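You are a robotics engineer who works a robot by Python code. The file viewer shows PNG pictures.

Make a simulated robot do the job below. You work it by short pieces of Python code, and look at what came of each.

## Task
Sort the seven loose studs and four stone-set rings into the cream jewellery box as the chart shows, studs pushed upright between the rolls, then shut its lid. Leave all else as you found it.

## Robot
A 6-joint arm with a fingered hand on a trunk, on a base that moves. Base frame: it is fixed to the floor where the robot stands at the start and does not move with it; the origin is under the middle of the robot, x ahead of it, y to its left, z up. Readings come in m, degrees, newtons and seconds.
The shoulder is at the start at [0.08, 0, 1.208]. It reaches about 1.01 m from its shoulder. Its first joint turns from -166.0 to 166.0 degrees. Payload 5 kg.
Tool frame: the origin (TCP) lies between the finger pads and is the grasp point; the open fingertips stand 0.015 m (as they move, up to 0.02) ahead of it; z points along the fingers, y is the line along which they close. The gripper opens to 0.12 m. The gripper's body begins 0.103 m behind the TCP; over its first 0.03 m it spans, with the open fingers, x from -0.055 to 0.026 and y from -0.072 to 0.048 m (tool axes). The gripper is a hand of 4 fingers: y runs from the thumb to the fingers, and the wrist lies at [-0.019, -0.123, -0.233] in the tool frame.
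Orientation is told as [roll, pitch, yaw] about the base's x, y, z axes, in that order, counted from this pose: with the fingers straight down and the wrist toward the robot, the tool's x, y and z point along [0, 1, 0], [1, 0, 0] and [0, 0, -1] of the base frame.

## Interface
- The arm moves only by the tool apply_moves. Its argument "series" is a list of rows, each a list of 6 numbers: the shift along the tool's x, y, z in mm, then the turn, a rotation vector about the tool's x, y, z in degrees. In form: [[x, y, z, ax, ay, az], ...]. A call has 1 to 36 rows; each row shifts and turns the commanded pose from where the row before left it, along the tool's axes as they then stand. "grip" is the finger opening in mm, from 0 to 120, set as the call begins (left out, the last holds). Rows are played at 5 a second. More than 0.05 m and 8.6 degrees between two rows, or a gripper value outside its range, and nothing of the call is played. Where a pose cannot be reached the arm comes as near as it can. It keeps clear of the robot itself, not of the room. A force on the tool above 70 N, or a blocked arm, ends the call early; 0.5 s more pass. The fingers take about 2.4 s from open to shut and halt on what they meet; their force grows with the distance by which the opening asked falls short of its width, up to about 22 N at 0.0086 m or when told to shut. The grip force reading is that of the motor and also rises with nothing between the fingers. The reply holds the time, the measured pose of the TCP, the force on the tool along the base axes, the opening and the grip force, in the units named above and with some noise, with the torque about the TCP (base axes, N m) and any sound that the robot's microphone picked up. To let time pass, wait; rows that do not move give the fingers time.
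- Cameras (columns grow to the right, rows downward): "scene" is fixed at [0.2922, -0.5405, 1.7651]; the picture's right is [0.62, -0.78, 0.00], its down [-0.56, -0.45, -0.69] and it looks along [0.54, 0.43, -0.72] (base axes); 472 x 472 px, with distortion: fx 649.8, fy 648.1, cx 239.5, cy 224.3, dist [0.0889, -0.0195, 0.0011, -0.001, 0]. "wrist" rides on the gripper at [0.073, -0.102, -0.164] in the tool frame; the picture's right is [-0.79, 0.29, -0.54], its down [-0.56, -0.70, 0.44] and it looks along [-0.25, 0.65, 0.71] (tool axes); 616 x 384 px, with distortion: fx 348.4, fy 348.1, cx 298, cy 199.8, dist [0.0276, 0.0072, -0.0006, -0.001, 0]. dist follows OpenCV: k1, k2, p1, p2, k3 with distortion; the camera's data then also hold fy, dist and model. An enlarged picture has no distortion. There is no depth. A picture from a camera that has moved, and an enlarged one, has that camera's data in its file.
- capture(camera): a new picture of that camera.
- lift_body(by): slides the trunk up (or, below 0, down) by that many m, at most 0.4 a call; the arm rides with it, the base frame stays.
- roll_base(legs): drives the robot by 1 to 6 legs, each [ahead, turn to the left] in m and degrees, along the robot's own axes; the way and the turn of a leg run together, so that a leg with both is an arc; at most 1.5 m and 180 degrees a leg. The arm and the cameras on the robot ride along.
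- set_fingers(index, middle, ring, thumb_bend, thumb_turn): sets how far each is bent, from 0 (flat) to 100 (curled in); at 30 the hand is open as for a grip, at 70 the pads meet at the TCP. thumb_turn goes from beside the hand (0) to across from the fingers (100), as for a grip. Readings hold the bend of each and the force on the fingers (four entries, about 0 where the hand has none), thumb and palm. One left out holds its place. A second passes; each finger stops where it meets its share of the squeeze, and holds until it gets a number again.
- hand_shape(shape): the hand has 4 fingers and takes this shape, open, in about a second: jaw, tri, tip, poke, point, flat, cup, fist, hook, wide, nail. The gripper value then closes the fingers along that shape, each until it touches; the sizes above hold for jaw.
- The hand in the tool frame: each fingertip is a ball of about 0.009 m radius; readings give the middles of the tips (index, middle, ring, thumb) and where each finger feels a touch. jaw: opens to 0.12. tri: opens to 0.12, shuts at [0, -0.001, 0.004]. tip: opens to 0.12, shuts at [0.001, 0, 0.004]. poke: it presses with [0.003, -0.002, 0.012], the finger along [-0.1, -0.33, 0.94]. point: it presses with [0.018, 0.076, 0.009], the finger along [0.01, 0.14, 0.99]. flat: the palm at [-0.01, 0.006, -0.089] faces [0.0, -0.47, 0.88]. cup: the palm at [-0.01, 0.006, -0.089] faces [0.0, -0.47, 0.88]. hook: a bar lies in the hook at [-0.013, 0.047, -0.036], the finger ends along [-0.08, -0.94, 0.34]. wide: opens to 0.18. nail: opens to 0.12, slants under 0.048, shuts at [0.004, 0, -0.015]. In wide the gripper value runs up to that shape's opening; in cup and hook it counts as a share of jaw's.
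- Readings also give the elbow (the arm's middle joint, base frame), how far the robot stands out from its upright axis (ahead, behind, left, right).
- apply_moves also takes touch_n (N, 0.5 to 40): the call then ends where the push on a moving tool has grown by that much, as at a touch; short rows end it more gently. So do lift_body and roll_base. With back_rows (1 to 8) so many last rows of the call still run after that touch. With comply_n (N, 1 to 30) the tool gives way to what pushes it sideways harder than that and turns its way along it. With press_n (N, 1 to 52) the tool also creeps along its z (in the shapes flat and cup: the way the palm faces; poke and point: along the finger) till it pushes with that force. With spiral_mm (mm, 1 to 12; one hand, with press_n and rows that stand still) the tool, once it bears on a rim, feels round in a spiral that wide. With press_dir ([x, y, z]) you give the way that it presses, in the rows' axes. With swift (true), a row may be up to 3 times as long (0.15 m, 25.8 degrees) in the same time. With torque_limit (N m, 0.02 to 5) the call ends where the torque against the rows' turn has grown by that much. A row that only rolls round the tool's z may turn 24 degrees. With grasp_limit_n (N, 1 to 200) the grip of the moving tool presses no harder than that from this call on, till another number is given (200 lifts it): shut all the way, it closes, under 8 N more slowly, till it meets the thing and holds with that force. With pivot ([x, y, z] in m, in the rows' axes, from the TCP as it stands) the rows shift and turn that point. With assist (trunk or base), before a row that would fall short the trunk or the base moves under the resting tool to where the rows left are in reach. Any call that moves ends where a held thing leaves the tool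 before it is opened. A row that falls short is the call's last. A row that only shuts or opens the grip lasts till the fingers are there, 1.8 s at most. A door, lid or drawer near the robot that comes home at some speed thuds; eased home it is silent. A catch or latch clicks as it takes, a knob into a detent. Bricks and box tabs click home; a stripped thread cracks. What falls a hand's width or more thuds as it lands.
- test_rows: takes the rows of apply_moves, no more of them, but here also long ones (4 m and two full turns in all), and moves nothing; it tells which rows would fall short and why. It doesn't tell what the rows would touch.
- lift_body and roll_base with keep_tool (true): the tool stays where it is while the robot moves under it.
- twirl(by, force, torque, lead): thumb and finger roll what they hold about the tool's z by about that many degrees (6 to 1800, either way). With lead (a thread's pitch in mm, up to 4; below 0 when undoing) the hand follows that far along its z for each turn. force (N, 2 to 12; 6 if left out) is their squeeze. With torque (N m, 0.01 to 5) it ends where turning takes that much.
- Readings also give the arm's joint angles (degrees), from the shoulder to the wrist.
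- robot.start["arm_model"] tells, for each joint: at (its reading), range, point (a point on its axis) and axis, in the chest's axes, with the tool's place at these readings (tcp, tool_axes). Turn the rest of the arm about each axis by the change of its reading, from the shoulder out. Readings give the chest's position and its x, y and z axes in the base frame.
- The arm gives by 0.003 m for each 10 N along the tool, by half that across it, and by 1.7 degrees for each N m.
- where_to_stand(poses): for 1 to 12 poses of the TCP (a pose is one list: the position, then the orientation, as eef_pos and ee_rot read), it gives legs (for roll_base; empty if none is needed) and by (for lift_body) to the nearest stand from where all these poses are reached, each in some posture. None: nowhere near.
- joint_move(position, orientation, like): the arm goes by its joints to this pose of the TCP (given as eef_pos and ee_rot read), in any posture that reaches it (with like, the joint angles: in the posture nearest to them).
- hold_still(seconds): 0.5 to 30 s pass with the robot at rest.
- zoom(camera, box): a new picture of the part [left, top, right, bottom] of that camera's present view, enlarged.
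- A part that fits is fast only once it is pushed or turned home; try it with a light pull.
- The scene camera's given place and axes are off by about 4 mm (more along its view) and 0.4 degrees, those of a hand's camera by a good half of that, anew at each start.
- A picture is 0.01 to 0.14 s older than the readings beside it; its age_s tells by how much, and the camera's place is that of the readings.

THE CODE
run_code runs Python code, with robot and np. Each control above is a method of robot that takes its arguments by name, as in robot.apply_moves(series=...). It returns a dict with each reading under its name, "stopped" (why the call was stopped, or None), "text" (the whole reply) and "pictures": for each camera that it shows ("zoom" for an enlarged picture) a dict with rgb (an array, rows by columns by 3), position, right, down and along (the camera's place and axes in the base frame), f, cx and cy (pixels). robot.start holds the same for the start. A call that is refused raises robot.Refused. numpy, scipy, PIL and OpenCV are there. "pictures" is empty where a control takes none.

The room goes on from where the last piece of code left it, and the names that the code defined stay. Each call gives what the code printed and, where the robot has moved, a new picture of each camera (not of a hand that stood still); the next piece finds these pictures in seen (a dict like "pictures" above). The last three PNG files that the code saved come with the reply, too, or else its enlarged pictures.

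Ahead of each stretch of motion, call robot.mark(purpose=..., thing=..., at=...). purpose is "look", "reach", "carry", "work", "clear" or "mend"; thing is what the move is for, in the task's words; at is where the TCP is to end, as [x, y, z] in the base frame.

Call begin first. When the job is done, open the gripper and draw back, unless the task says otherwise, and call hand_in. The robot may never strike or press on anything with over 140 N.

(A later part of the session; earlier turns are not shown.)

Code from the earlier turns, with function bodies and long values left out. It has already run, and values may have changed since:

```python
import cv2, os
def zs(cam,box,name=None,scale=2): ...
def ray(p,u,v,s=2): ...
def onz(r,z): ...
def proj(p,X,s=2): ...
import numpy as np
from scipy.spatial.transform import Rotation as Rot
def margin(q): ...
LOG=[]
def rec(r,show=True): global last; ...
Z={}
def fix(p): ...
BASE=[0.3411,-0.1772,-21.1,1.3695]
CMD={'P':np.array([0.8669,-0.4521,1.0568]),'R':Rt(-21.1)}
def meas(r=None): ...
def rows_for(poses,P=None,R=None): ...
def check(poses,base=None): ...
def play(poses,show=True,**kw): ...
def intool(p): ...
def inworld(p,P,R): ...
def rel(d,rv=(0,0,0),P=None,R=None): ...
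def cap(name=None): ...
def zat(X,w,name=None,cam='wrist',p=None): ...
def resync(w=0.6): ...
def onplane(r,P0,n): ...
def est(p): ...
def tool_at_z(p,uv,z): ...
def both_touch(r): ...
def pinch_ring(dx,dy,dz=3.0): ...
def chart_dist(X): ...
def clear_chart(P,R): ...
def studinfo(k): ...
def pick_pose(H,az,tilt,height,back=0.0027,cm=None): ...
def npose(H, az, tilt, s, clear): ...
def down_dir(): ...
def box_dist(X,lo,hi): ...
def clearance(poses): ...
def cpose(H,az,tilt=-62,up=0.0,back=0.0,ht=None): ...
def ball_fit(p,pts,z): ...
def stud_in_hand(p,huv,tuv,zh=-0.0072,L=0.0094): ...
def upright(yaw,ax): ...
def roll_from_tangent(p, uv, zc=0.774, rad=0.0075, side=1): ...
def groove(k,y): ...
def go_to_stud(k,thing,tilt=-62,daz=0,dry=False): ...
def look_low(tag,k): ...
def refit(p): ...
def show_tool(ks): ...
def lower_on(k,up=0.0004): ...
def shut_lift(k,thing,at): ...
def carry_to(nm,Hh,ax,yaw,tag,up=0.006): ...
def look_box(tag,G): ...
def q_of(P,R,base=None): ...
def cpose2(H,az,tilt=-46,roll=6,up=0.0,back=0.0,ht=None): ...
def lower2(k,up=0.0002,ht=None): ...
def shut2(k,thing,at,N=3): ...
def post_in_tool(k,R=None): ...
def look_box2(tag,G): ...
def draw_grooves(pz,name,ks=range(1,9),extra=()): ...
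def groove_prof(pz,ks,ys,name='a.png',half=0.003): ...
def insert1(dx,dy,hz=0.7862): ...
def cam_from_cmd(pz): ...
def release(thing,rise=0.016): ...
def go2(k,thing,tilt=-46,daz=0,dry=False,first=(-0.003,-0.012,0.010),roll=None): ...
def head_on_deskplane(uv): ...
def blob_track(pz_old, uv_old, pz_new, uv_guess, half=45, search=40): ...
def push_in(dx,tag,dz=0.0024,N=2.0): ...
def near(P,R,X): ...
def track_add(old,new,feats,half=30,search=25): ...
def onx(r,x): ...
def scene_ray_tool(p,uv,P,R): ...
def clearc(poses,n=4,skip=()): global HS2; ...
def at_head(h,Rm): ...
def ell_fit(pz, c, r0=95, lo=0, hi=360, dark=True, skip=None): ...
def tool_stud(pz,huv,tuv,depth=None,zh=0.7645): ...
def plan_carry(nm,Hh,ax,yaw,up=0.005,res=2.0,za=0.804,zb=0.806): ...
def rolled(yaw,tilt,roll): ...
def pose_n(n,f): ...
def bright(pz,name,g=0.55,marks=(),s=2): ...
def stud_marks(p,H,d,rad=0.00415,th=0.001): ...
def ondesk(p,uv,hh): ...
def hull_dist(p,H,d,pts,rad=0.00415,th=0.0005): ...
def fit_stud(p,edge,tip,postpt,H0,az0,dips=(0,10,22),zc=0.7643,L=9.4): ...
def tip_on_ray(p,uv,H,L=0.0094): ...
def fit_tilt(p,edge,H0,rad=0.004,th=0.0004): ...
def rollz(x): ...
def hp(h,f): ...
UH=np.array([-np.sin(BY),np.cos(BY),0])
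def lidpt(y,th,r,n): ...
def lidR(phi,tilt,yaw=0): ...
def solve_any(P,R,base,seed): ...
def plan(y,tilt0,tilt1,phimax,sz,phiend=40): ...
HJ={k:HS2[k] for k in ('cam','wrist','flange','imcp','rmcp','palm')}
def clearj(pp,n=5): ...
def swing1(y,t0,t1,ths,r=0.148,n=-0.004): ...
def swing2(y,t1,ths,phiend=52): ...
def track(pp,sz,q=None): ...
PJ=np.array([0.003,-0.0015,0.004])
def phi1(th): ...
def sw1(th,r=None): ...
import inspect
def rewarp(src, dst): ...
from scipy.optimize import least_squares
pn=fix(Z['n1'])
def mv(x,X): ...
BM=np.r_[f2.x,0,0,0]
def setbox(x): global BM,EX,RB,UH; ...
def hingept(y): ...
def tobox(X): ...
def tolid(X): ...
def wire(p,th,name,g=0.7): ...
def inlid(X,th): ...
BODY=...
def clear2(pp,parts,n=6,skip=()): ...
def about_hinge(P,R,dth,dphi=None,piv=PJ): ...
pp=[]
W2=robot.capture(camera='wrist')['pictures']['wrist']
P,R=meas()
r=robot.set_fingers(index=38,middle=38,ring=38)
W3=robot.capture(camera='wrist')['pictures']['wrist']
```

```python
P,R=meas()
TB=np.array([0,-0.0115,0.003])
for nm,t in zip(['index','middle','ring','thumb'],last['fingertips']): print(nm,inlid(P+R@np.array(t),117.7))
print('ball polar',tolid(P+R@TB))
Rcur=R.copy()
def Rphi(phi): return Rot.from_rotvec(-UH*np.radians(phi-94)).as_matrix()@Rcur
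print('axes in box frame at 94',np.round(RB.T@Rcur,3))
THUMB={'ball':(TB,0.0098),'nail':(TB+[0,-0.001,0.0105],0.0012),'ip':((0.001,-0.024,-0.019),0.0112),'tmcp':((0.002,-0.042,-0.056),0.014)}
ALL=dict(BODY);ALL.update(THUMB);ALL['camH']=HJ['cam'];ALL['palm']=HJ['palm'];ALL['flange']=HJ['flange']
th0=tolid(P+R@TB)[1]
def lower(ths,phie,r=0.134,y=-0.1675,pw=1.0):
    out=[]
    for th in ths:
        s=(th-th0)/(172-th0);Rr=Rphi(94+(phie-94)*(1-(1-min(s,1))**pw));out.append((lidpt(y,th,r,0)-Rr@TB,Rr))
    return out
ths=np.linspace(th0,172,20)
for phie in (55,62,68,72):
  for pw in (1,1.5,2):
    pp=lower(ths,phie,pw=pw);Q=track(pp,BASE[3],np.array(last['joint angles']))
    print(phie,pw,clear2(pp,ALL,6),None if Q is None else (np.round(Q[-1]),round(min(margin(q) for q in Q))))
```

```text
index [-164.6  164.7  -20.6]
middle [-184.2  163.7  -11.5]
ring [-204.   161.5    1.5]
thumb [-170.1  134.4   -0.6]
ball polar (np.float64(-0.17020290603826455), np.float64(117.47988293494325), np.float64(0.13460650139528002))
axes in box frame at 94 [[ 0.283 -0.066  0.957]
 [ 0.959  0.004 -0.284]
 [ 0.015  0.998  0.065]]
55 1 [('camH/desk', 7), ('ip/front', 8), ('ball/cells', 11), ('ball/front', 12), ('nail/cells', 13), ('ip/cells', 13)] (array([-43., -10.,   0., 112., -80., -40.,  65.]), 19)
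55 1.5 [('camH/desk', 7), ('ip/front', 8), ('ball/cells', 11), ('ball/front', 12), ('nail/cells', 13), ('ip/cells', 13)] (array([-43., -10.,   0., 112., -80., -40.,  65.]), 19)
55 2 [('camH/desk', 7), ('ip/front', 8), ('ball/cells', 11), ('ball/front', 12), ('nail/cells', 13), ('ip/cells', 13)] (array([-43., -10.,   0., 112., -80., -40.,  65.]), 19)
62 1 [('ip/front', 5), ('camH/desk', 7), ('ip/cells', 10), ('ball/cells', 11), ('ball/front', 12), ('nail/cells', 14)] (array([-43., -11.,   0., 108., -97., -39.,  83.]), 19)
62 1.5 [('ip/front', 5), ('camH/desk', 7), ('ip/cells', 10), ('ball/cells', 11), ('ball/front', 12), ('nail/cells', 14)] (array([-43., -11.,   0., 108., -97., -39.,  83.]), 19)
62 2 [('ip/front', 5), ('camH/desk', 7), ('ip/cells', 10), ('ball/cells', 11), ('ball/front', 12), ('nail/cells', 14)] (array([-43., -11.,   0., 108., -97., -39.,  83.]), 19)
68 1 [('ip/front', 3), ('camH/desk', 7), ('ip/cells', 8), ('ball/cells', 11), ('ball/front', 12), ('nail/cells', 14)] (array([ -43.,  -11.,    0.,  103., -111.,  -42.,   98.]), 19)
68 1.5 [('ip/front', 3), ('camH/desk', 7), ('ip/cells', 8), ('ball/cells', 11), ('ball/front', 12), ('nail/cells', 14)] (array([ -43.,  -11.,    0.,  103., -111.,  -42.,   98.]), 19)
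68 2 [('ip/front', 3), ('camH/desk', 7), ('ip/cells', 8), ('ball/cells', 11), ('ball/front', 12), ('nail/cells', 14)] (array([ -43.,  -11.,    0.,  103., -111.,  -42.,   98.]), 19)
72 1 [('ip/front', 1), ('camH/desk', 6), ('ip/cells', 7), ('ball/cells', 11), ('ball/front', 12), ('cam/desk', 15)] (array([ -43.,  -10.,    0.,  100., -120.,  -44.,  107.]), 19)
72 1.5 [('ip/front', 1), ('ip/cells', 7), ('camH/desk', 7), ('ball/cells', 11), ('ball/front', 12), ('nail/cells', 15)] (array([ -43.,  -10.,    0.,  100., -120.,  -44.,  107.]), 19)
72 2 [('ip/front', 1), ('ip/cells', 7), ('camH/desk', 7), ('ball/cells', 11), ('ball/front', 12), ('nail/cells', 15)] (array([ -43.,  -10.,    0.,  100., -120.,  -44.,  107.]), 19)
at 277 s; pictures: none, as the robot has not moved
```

```python
print([ (i,l.get('shape')) for i,l in enumerate(LOG) if l.get('shape')=='fingers'][:20])
CMD['P'],CMD['R']=meas()
PHIE=64
def lower(ths,phie=PHIE,r=0.134,y=-0.1680,pw=1.4):
    out=[]
    for th in ths:
        s=(th-th0)/(172-th0);Rr=Rphi(94+(phie-94)*(1-(1-min(s,1))**pw));w=min(1,(th-th0)/6)
        out.append((lidpt(-0.1702+(y+0.1702)*w,th,0.1346+(r-0.1346)*w,0)-Rr@TB,Rr))
    return out
pp=lower(th0+np.array([0.6,1.5,2.5,3.3]))
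print(np.round(rows_for(pp),1))
robot.mark(purpose='work',thing='lid of the jewellery box',at=[float(v) for v in lower([172])[0][0]])
r=play(pp,grasp_limit_n=12)
print(r['bend'],r['shape'],r['fingertips'])
if r['shape']=='fingers' and max(r['bend'][:3])>48:
    r=robot.set_fingers(index=38,middle=38,ring=38);rec(r,False)
    print(r['clock'],r['bend'],r['shape'],r['fingertips'],r['finger forces'])
```

```text
[(154, 'fingers')]
[[-0.8 -0.6 -1.   0.4  0.  -0.1]
 [-0.2 -0.9 -1.8  0.7  0.  -0.2]
 [-0.2 -1.1 -1.9  0.7  0.  -0.2]
 [-0.2 -0.9 -1.5  0.6  0.  -0.2]]
t 278.4 rows 4 stop None pos [1.0087, -0.1665, 0.9111] err mm [ 0.8 -1.6 -1. ] deg [ 0.05 -0.11 -0.21] F [-0.4, 0.1, -0.6] open 0.0349 ff [0.1, 0.0, 0.0, 0.0, 0.1, 0.0] chest z 1.2208
  tips [0.0059, 0.0388, 0.0083] [-0.0005, -0.0103, 0.0036] {"joints allow a turn about the tool's z of": [100.0, -30.0], 'stops so far': 1}
[48.0, 50.0, 53.0, 70.0, 100.0] fingers [[0.0059, 0.0388, 0.0083], [-0.0132, 0.0372, 0.006], [-0.0347, 0.034, 0.0034], [-0.0005, -0.0103, 0.0036]]
279.6 [38.0, 38.0, 39.0, 71.0, 100.0] fingers [[0.0085, 0.0558, 0.0058], [-0.0142, 0.0573, 0.0053], [-0.0344, 0.055, 0.0009], [0.0002, -0.0103, 0.0044]] [0.0, 0.1, 0.1, 0.0, 0.3, 0.0]
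at 280 s; pictures: scene, wrist
```

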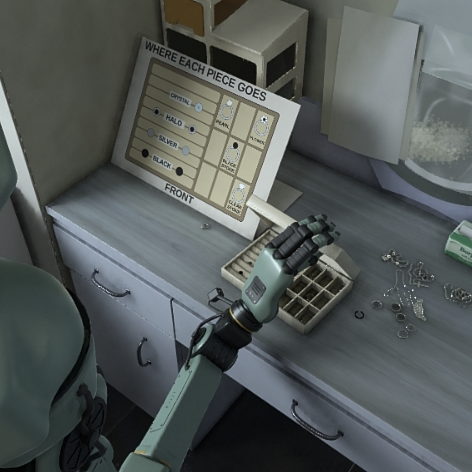

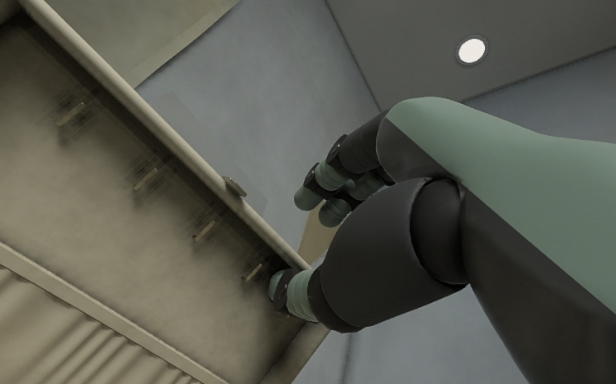

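```python
TB=np.array([0,-0.0105,0.0037]);THUMB['ball']=(TB,0.0098);THUMB['nail']=(TB+[0,-0.001,0.0105],0.0012);ALL.update(THUMB)
resync(0.7)
P,R=meas();print('ball',tolid(P+R@TB),tolid(CMD['P']+CMD['R']@TB))
t1=tolid(CMD['P']+CMD['R']@TB)[1]
w=np.array([0.5,0.85]+[1]*9+[0.8,0.45]);ths=t1+np.cumsum(w)/w.sum()*(160-t1)
pp=lower(ths,r=0.1338)
print(np.round(rows_for(pp),1)[[0,1,5,-1]],clear2(pp,ALL,4),check(pp) )
r=play(pp)
P,R=meas();print('ball',tolid(P+R@TB))
Z['n4']=zs('scene',[190,170,370,350]);W4=robot.capture(camera='wrist')['pictures']['wrist']
wire(Z['n4'],157,'a.png');wire(W4,157,'b.png')
```

```text
ball (np.float64(-0.17121923693808763), np.float64(120.05035409188427), np.float64(0.13378157801751725)) (np.float64(-0.17041311461005945), np.float64(120.0783097900312), np.float64(0.13357888963090916))
[[-0.1 -1.5 -3.7  0.9  0.2 -0.3]
 [-0.9 -3.8 -5.2  2.1  0.  -0.6]
 [-1.2 -6.5 -4.   2.1  0.  -0.7]
 [ 0.1 -3.6  0.2  0.6  0.  -0.2]] [('camH/desk', 10), ('cam/desk', 21), ('ip/front', 29), ('ip/cells', 32)] ('margin 23, max step 4', array([ -43.,  -10.,  107., -106.,  -40.,   91.]))
t 282.7 rows 13 stop None pos [0.955, -0.1609, 0.8445] err mm [-0.  -0.9  2.4] deg [ 0.08 -0.21 -0.19] F [-0.4, 0.0, 0.4] open 0.0532 ff [0.0, 0.0, 0.1, 0.0, 0.3, 0.0] chest z 1.2208
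  tips [0.0081, 0.0575, 0.0055] [-0.0002, -0.0114, 0.0043] {'touch': [None, None, None, [-0.0008, -0.0069, -0.0088]], "joints allow a turn about the tool's z of": [130.0, -20.0], 'stops so far': 1}
ball (np.float64(-0.17029742084128602), np.float64(159.03556921813706), np.float64(0.1345720463701686))
at 283 s; pictures: scene, wrist, a.png, b.png
```

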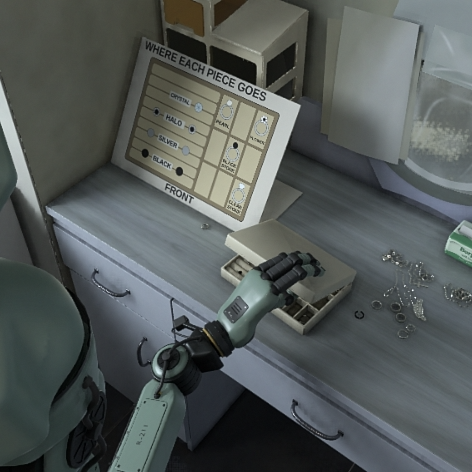

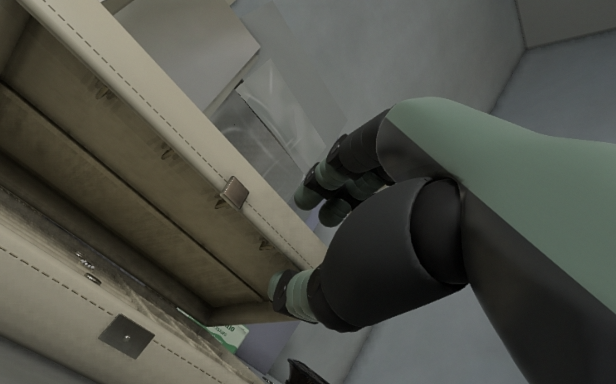

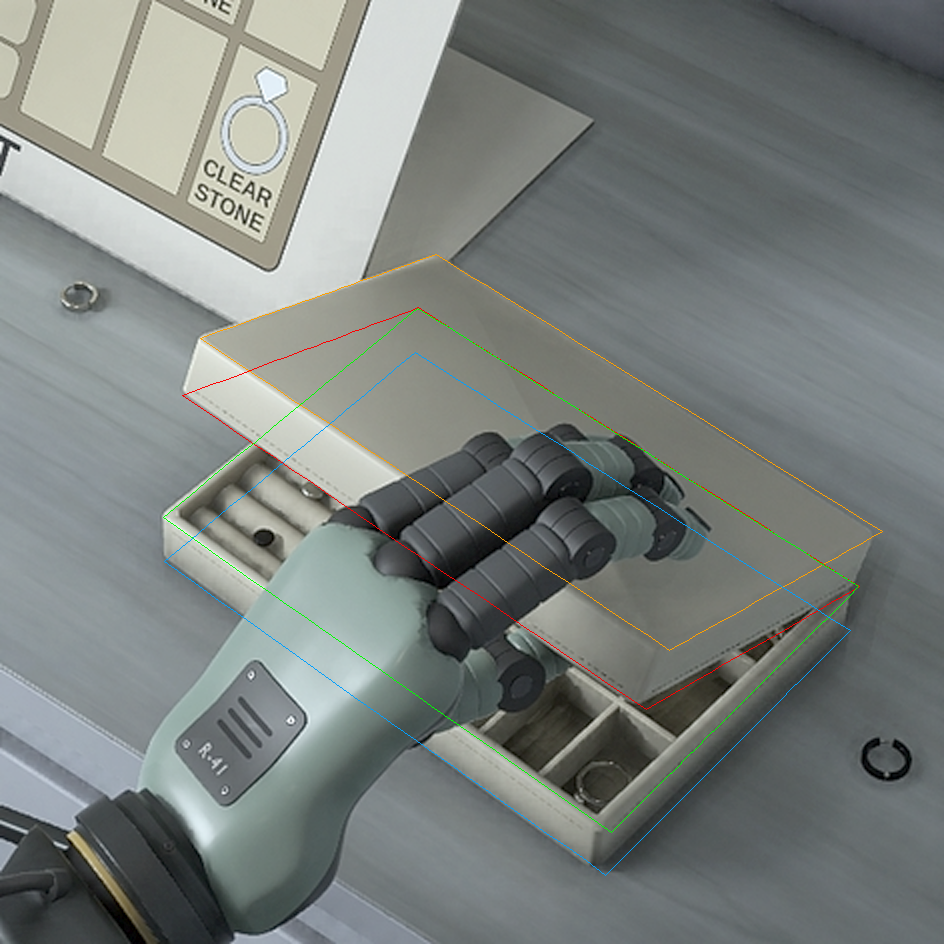

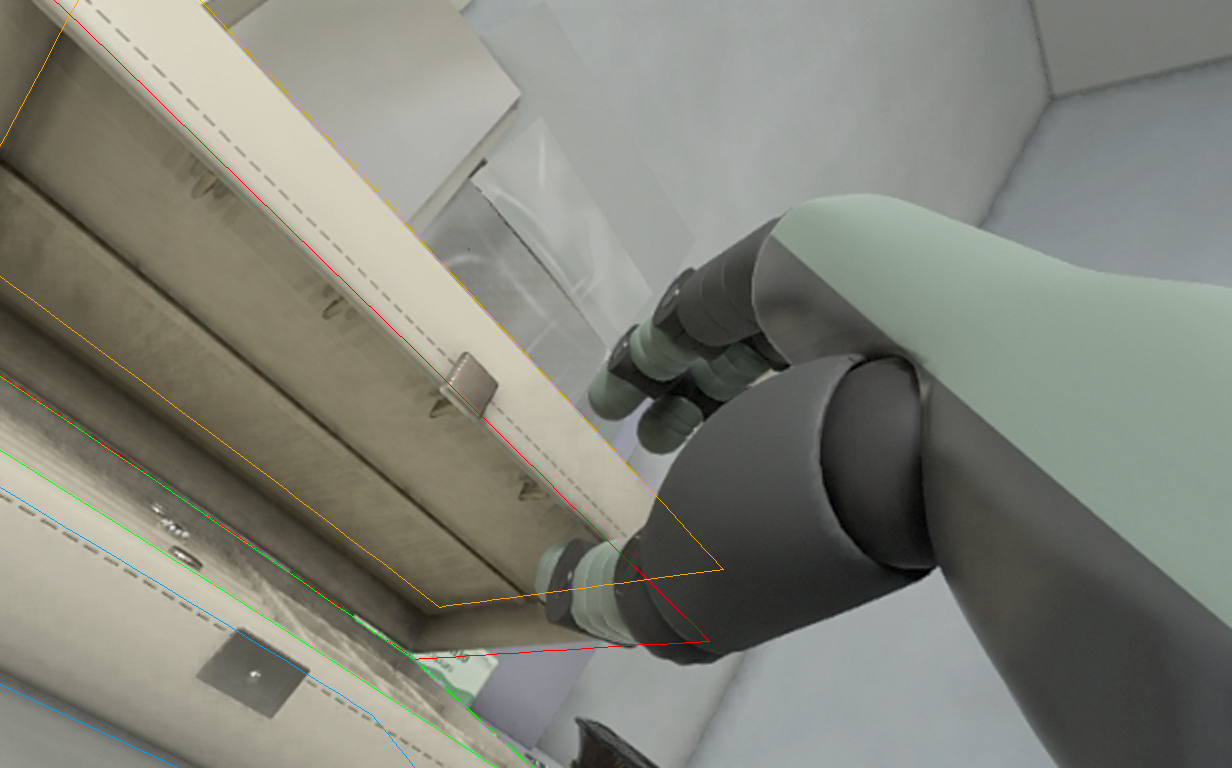

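```python
Z['n4a']=zs('wrist',[40,225,140,305]);bright(Z['n4a'],'a.png',0.6)
Z['n4b']=zs('scene',[215,245,345,345]);bright(Z['n4b'],'b.png',0.65)
Z['n4c']=zs('wrist',[200,220,400,384]);bright(Z['n4c'],'c.png',0.6)
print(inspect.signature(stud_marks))
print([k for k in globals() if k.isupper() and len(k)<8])
```

```text
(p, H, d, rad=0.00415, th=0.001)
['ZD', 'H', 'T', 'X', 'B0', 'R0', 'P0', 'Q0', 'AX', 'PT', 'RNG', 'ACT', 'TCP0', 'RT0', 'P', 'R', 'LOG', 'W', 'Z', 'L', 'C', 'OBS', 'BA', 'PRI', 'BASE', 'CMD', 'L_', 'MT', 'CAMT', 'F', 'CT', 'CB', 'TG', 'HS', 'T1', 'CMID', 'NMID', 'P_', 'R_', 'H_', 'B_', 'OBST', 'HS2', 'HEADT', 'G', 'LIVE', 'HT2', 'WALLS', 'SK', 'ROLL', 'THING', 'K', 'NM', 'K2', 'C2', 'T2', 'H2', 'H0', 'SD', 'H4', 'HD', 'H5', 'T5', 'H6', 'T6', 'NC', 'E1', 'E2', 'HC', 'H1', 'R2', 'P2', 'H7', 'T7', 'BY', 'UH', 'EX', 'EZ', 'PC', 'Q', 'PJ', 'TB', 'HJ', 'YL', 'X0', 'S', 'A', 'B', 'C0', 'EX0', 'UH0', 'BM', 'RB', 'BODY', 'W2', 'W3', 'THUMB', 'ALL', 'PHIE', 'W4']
at 283 s; pictures: a.png, b.png, c.png
```

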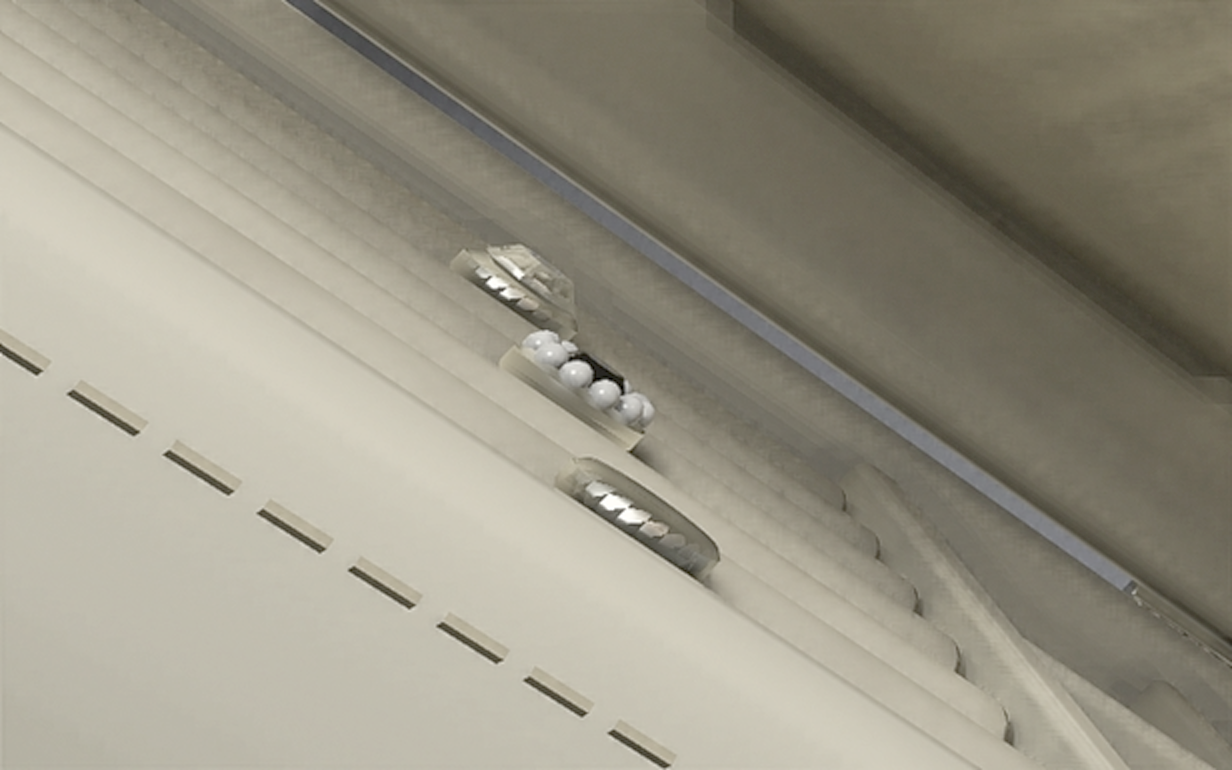

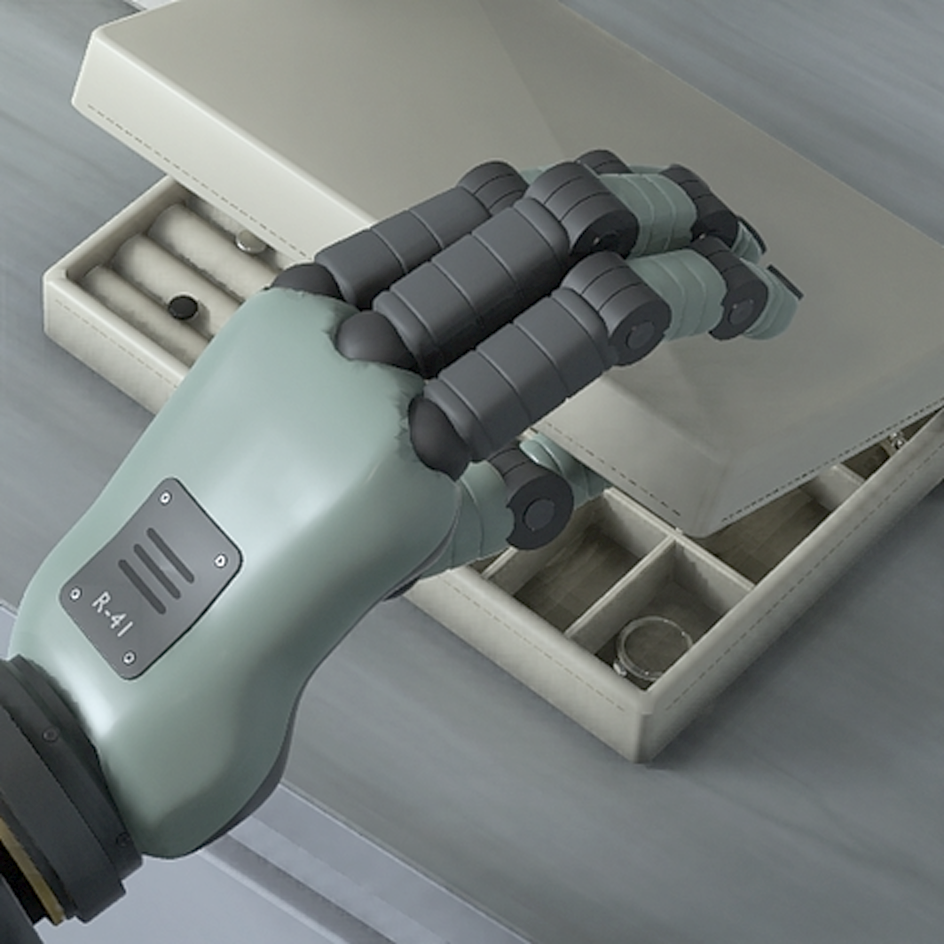

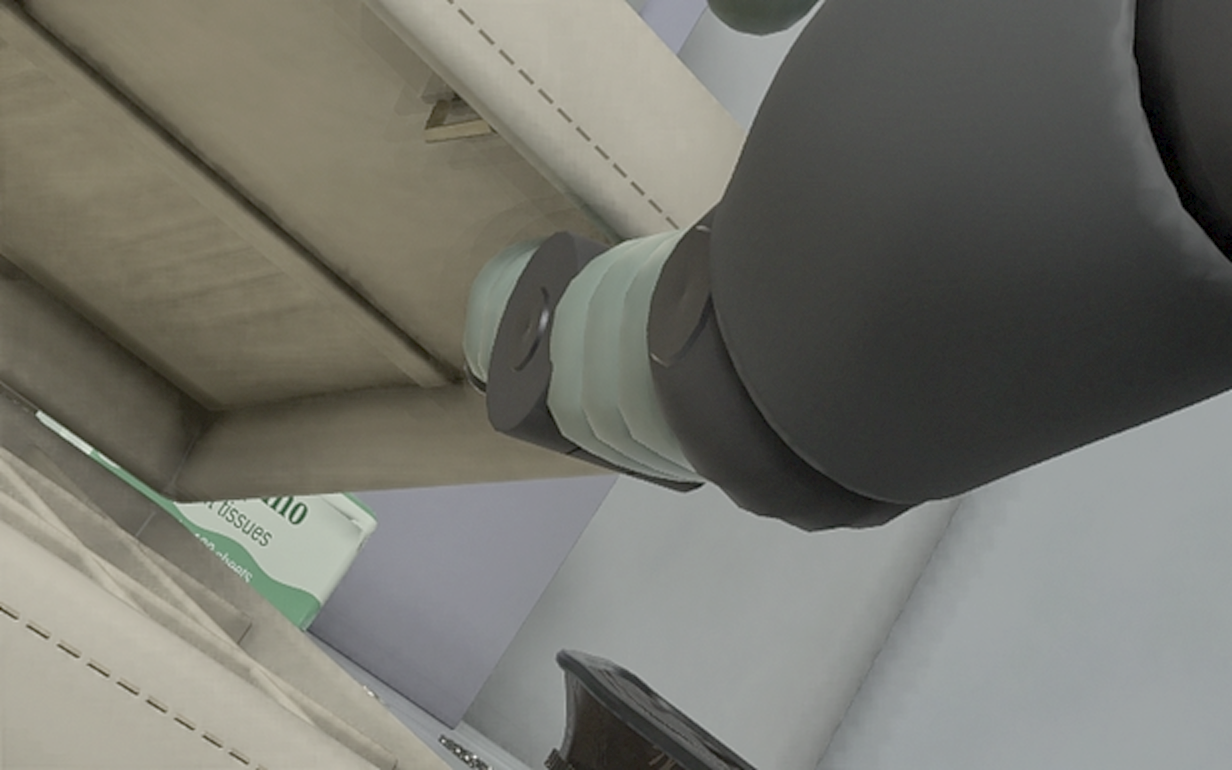

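```python
def match(pa,pb,u,v,h=26,sr=24):
    def g(p):
        im=cv2.resize(np.ascontiguousarray(p['rgb']),None,fx=2,fy=2,interpolation=cv2.INTER_CUBIC).astype(np.float32).mean(2)
        im=cv2.GaussianBlur(im,(0,0),1.2);return np.hypot(cv2.Sobel(im,cv2.CV_32F,1,0),cv2.Sobel(im,cv2.CV_32F,0,1))
    a=g(pa)[v-h:v+h,u-h:u+h];b=g(pb)[v-h-sr:v+h+sr,u-h-sr:u+h+sr]
    m=cv2.matchTemplate(b,a,cv2.TM_CCOEFF_NORMED);j,i=np.unravel_index(m.argmax(),m.shape)
    sub=lambda l,c,r_:0.5*(l-r_)/(l-2*c+r_)
    return np.array([i-sr+sub(*m[j,i-1:i+2]),j-sr+sub(*m[j-1:j+2,i])]),m.max()
pts=[((180,520),0.785),((266,537),0.782),((603,822),0.785),((598,850),0.762),((548,770),0.784)]
obs=[]
for (u,v),z in pts:
    d,c=match(Z['n3'],Z['n4'],u,v);print((u,v),np.round(d,1),round(float(c),2),np.round((onz(ray(pn,u+d[0],v+d[1]),z)-onz(ray(pn,u,v),z))*1e3,1))
    obs.append((tobox(onz(ray(pn,u,v),z)),np.array([u,v])+d))
f4=least_squares(lambda x:np.concatenate([proj(pn,mv(np.r_[x,0,0,0],X))-uv for X,uv in obs]),BM[:3]);print(f4.x,np.round(f4.fun,1))
BM_1=BM.copy();setbox(np.r_[f4.x,0,0,0])
P,R=meas()
print('touch in lid',inlid(P+R@np.array(last['touch'][3]),156.5),'ball',inlid(P+R@TB,156.5),inlid(P+R@TB,180))
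# front rim of the box and clasp as the wrist camera sees them
pw=fix(W4)
print('clasp pin', proj(pw,mv(BM,np.array([0.944,-0.106,0.777]))),'seen (255,675)')
wire(Z['n4b'],156.5,'a.png');wire(Z['n4c'],156.5,'b.png');wire(Z['n4a'],156.5,'c.png')
```

```text
(180, 520) [-2.7 -0.9] 0.96 [-0.3  1.1  0. ]
(266, 537) [-3.2 -0.5] 0.92 [-0.5  1.1  0. ]
(603, 822) [-6.4  2.1] 0.75 [-2.1  1.2  0. ]
(598, 850) [-6.5  1.9] 0.44 [-2.1  1.4  0. ]
(548, 770) [-6.4  2.1] 0.92 [-2.1  1.3  0. ]
[-13.1968   4.7568  -5.1519] [-0.2 -0.1  0.1  0.2 -0.3  0.   0.   0.3  0.3 -0.3]
touch in lid [-168.5  144.9    1.8] ball [-171.2  132.7    5.2] [-171.2  123.7  -48.1]
clasp pin [258.8211 684.2182] seen (255,675)
at 283 s; pictures: a.png, b.png, c.png
```

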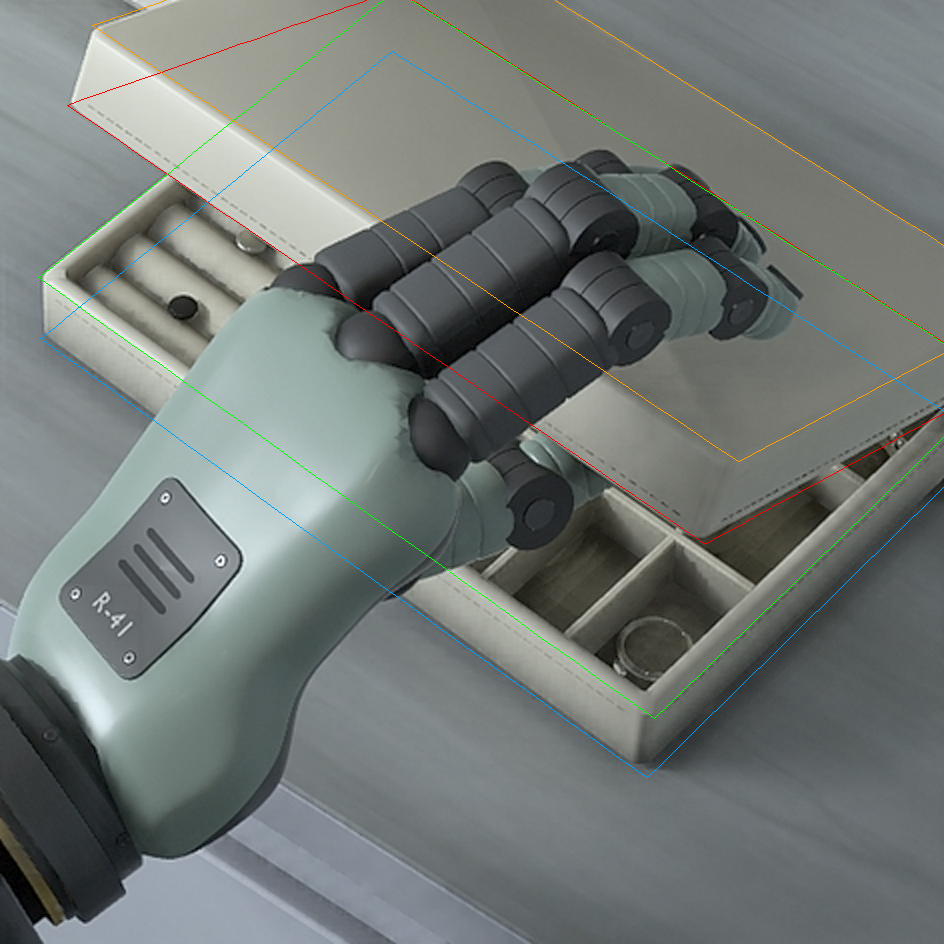

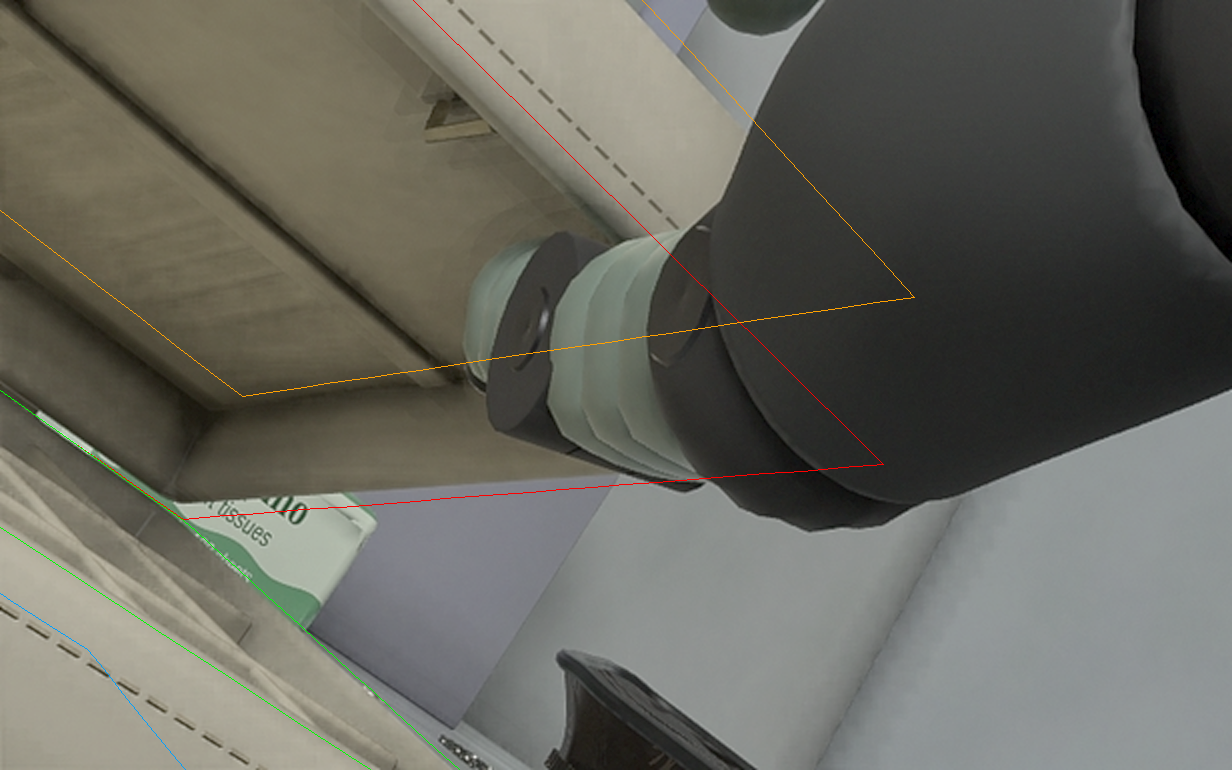

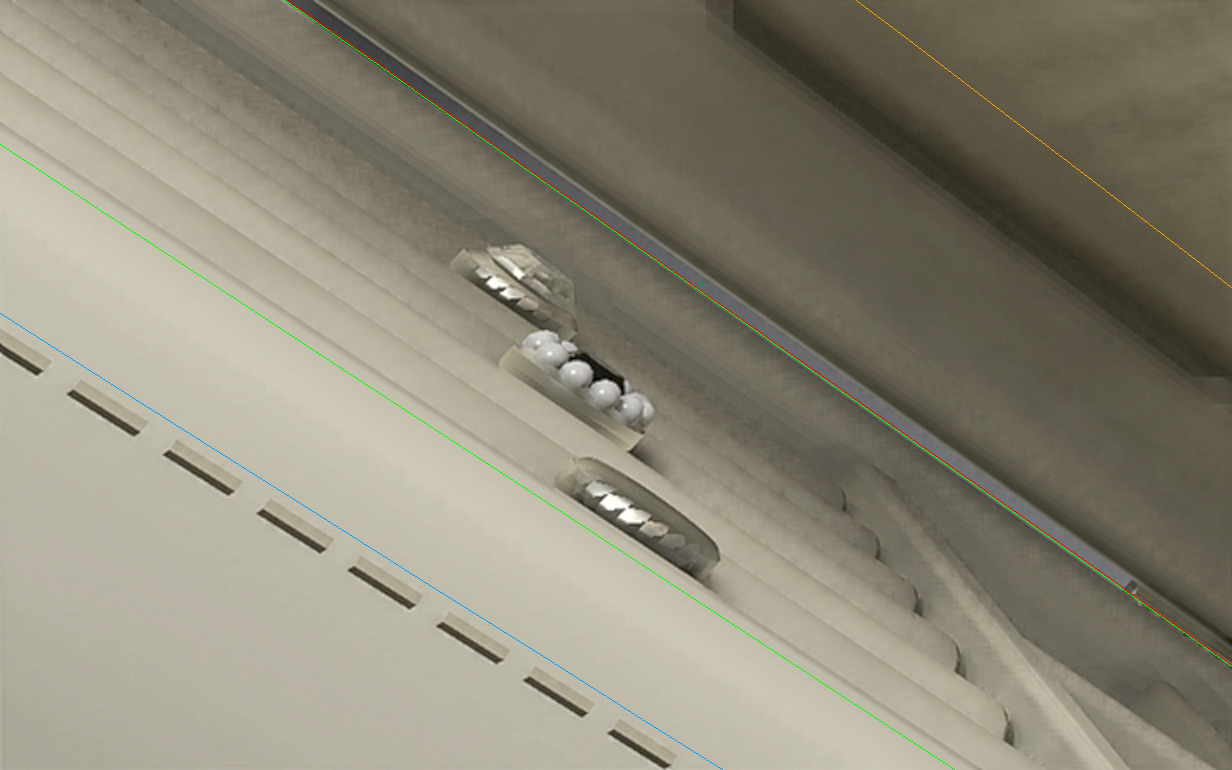

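```python
resync(0.8)
def bp(a,h,phi,y=-0.170):
    Rr=Rphi(phi);X=lidpt(y,180,a*1e-3,0);X[2]=0.786+h*1e-3;return X-Rr@TB,Rr
def where(P,R):
    v=inlid(P+R@TB,180);return v[0],v[1],round(((P+R@TB)[2]-0.786)*1e3,1)
print(where(CMD['P'],CMD['R']),np.degrees(Rot.from_matrix(CMD['R']@Rcur.T).as_rotvec())@-UH+94)
pp=[bp(125.4,43.5,67),bp(127.8,36.8,65.8),bp(130,30,64.7),bp(131.8,24,64),bp(134,19.2,63.6),bp(137.5,16.2,63.5),bp(140.5,15,63.5)]
print(np.round(rows_for(pp),1),clear2(pp,ALL,6),check(pp))
robot.mark(purpose='work',thing='lid of the jewellery box',at=[float(v) for v in bp(165,5,63.5)[0]])
r=play(pp)
P,R=meas();print(where(P,R))
if r.get('touch'): print([None if t is None else inlid(P+R@np.array(t),170.5) for t in r['touch']])
Z['n5']=zs('scene',[215,245,345,345]);W5=robot.capture(camera='wrist')['pictures']['wrist'];Z['n5c']=zs('wrist',[200,230,360,360])
wire(Z['n5'],170.3,'a.png');wire(W5,170.3,'b.png');wire(Z['n5c'],170.3,'c.png')
```

```text
(np.float64(-170.1), np.float64(123.5), np.float64(46.6)) 67.71658611603215
[[-1.3 -3.6 -0.   0.7  0.2 -0.1]
 [ 0.2 -7.   0.6  1.2  0.  -0.3]
 [ 0.3 -7.   1.   1.1  0.  -0.3]
 [ 0.3 -6.1  1.   0.7  0.  -0.2]
 [ 0.1 -5.3  0.2  0.4  0.  -0.1]
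 [-0.5 -4.2 -1.7  0.1  0.  -0. ]
 [-0.6 -2.4 -2.1  0.   0.   0. ]] [('ip/front', 5), ('ball/front', 6), ('ball/cells', 8), ('nail/cells', 11), ('ip/cells', 12), ('nail/front', 16)] ('margin 39, max step 2', array([ -44.,  -13.,  107., -102.,  -41.,   88.]))
t 284.4 rows 7 stop None pos [0.939, -0.1604, 0.8122] err mm [-0.1 -0.5  0.2] deg [ 0.03 -0.21 -0.18] F [0.6, -0.2, -0.1] open 0.0532 ff [0.0, 0.1, 0.0, 0.1, 0.6, 0.1] chest z 1.2208
  tips [0.0081, 0.0575, 0.0055] [-0.0002, -0.0114, 0.0043] {'touch': [None, None, None, [-0.0017, -0.0037, -0.0044]], "joints allow a turn about the tool's z of": [130.0, -20.0], 'stops so far': 1}
(np.float64(-172.1), np.float64(140.5), np.float64(15.2))
[None, None, None, array([-171.4,  147.1,   -1.4])]
at 284 s; pictures: scene, wrist, a.png, b.png, c.png
```

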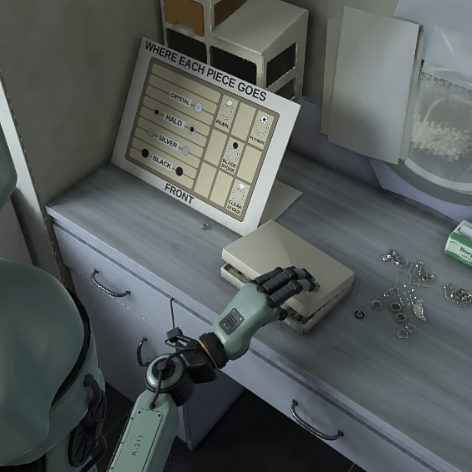

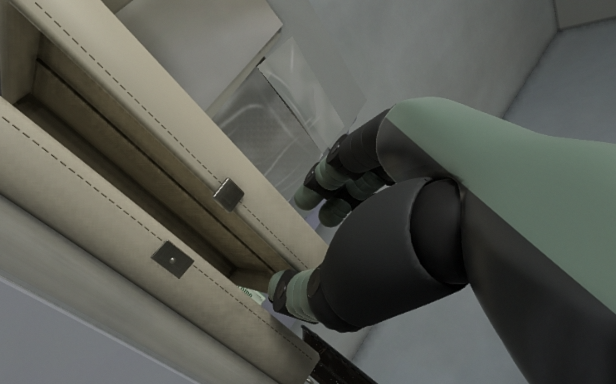

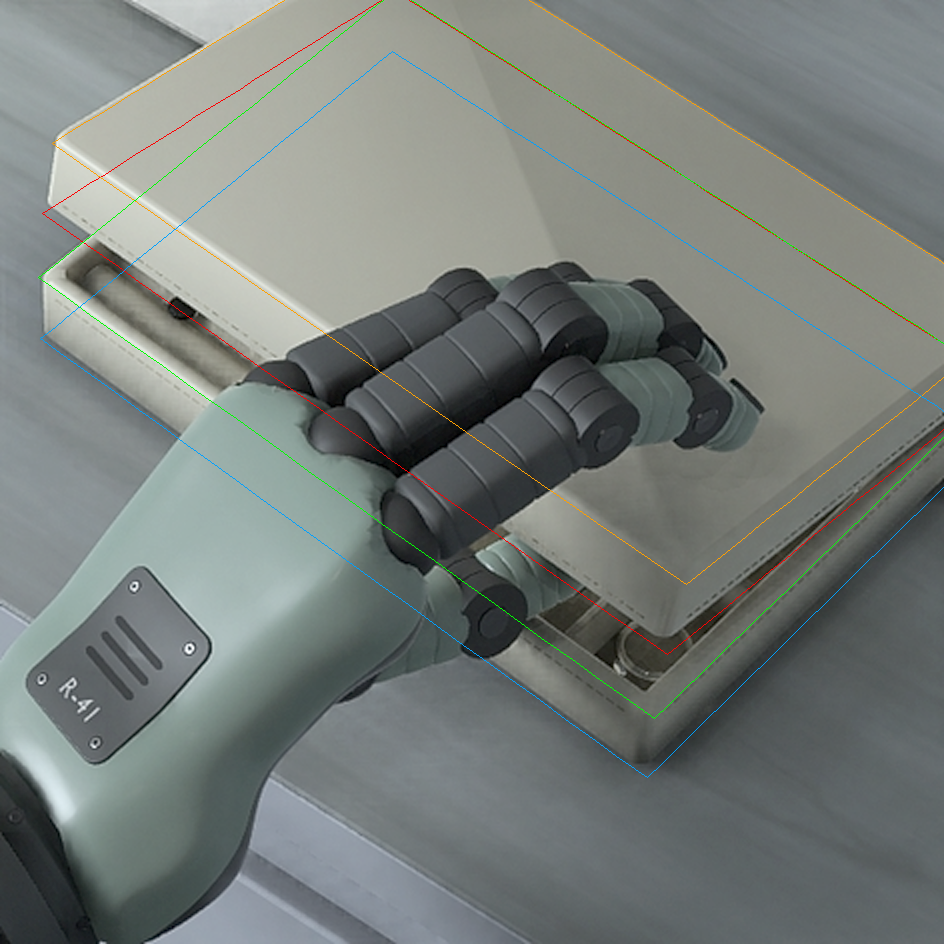

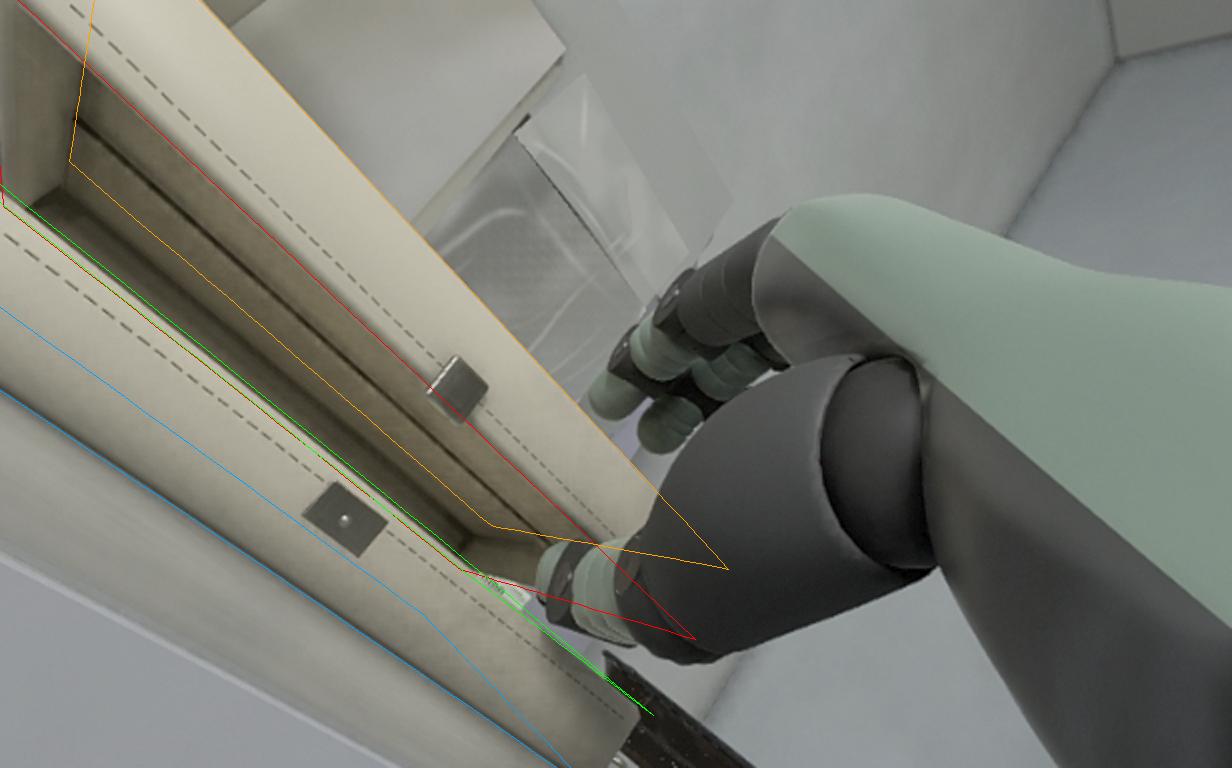

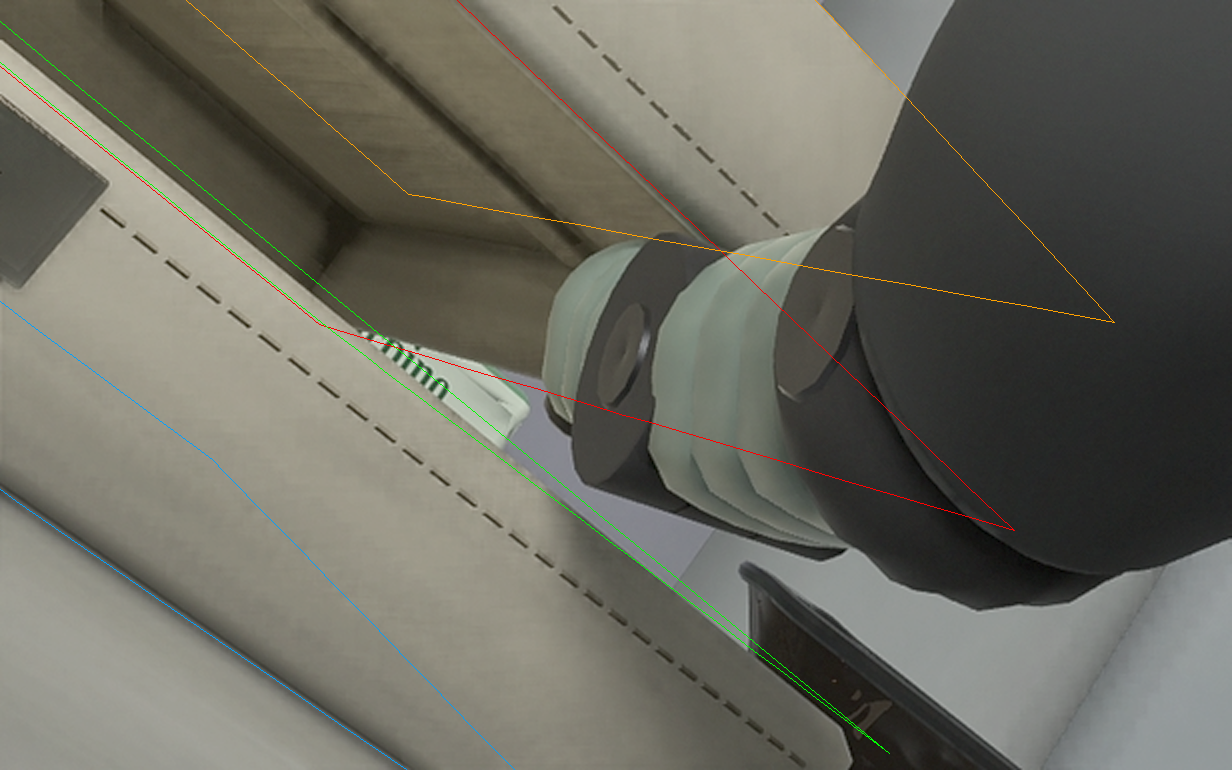

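```python
resync(0.6)
print(where(CMD['P'],CMD['R']))
a0,h0=where(CMD['P'],CMD['R'])[1:]
dh=h0-15.2 if abs(h0-15.2)<1.5 else 0
pts=[(143.5,13.8),(147.5,12.6),(151.5,12.1),(154.7,10.7),(157,9.1),(158.6,8.0),(159.7,7.2),(160.6,6.5),(161.4,6.0),(162.2,5.7),(163.3,5.5),(165.5,5.5)]
pp=[bp(a,h+dh,63.5,y=-0.171) for a,h in pts]
print(np.round(rows_for(pp),1),check(pp))
r=play(pp,touch_n=5)
print(r['text'])
P,R=meas();print(where(P,R))
Z['n6']=zs('scene',[190,170,370,350]);W6=robot.capture(camera='wrist')['pictures']['wrist'];Z['n6c']=zs('wrist',[130,170,330,340])
wire(Z['n6'],180,'a.png');bright(W6,'b.png',0.7);bright(Z['n6c'],'c.png',0.7)
```

```text
(np.float64(-171.3), np.float64(140.3), np.float64(14.9))
[[-1.9 -2.7 -1.8  0.1  0.  -0.1]
 [-0.9 -2.9 -2.9  0.   0.   0. ]
 [-0.9 -2.2 -3.2  0.   0.   0. ]
 [-0.6 -2.7 -2.1  0.   0.   0. ]
 [-0.4 -2.5 -1.3  0.   0.   0. ]
 [-0.3 -1.7 -0.9  0.   0.   0. ]
 [-0.2 -1.2 -0.6  0.   0.   0. ]
 [-0.1 -1.  -0.5  0.   0.   0. ]
 [-0.1 -0.8 -0.5  0.   0.   0. ]
 [-0.2 -0.6 -0.6  0.   0.   0. ]
 [-0.3 -0.7 -0.9  0.   0.   0. ]
 [-0.6 -1.  -1.9  0.   0.   0. ]] ('margin 39, max step 1', array([ -46.,  -16.,  108., -104.,  -44.,   90.]))
t 287.2 rows 12 stop None pos [0.9131, -0.1615, 0.8031] err mm [-1.  -2.6  0.9] deg [ 0.09  0.59 -0.28] F [-0.4, -0.3, -0.1] open 0.0524 ff [0.1, 0.0, 0.0, 0.1, 0.0, 0.0] chest z 1.2208
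  tips [0.0081, 0.0575, 0.0055] [0.0, -0.0098, 0.0037] {"joints allow a turn about the tool's z of": [130.0, -10.0], 'heard': 'click', 'stops so far': 1}
clock: 287.2
eef_pos: [0.9131, -0.1615, 0.8031]
ee_rot: [-17.0, -62.7, -4.3]
ft_force: [-0.4, -0.3, -0.1]
wrist_torque: [-0.01, 0.01, 0.01]
opening: 0.0524
finger_force: 0.0
shape: fingers
bend: [38.0, 38.0, 38.0, 72.0, 100.0]
finger forces: [0.1, 0.0, 0.0, 0.1, 0.0, 0.0]
fingertips: [[0.0081, 0.0575, 0.0055], [-0.0142, 0.0573, 0.0053], [-0.0348, 0.0573, 0.0001], [0.0, -0.0098, 0.0037]]
joint angles: [-46.1, -15.8, 0.0, 108.8, -102.4, -43.4, 89.2]
elbow: [0.3452, -0.2361, 0.8207]
joints allow a turn about the tool's z of: [130.0, -10.0]
trunk travel left (down, up): [-0.501, 0.339]
robot x, y, heading: [0.3411, -0.1768, -21.3]
stands out: [0.571, 0.296, 0.338, 0.338]
chest position: [0.3406, -0.1785, 1.2208]
chest axes: [[0.9335, -0.3587, 0.0001], [0.3587, 0.9335, 0.0001], [-0.0001, 0.0, 1.0]]
heard: click
stops so far: 1
(np.float64(-175.5), np.float64(166.4), np.float64(6.1))
at 287 s; pictures: scene, wrist, a.png, b.png, c.png
```

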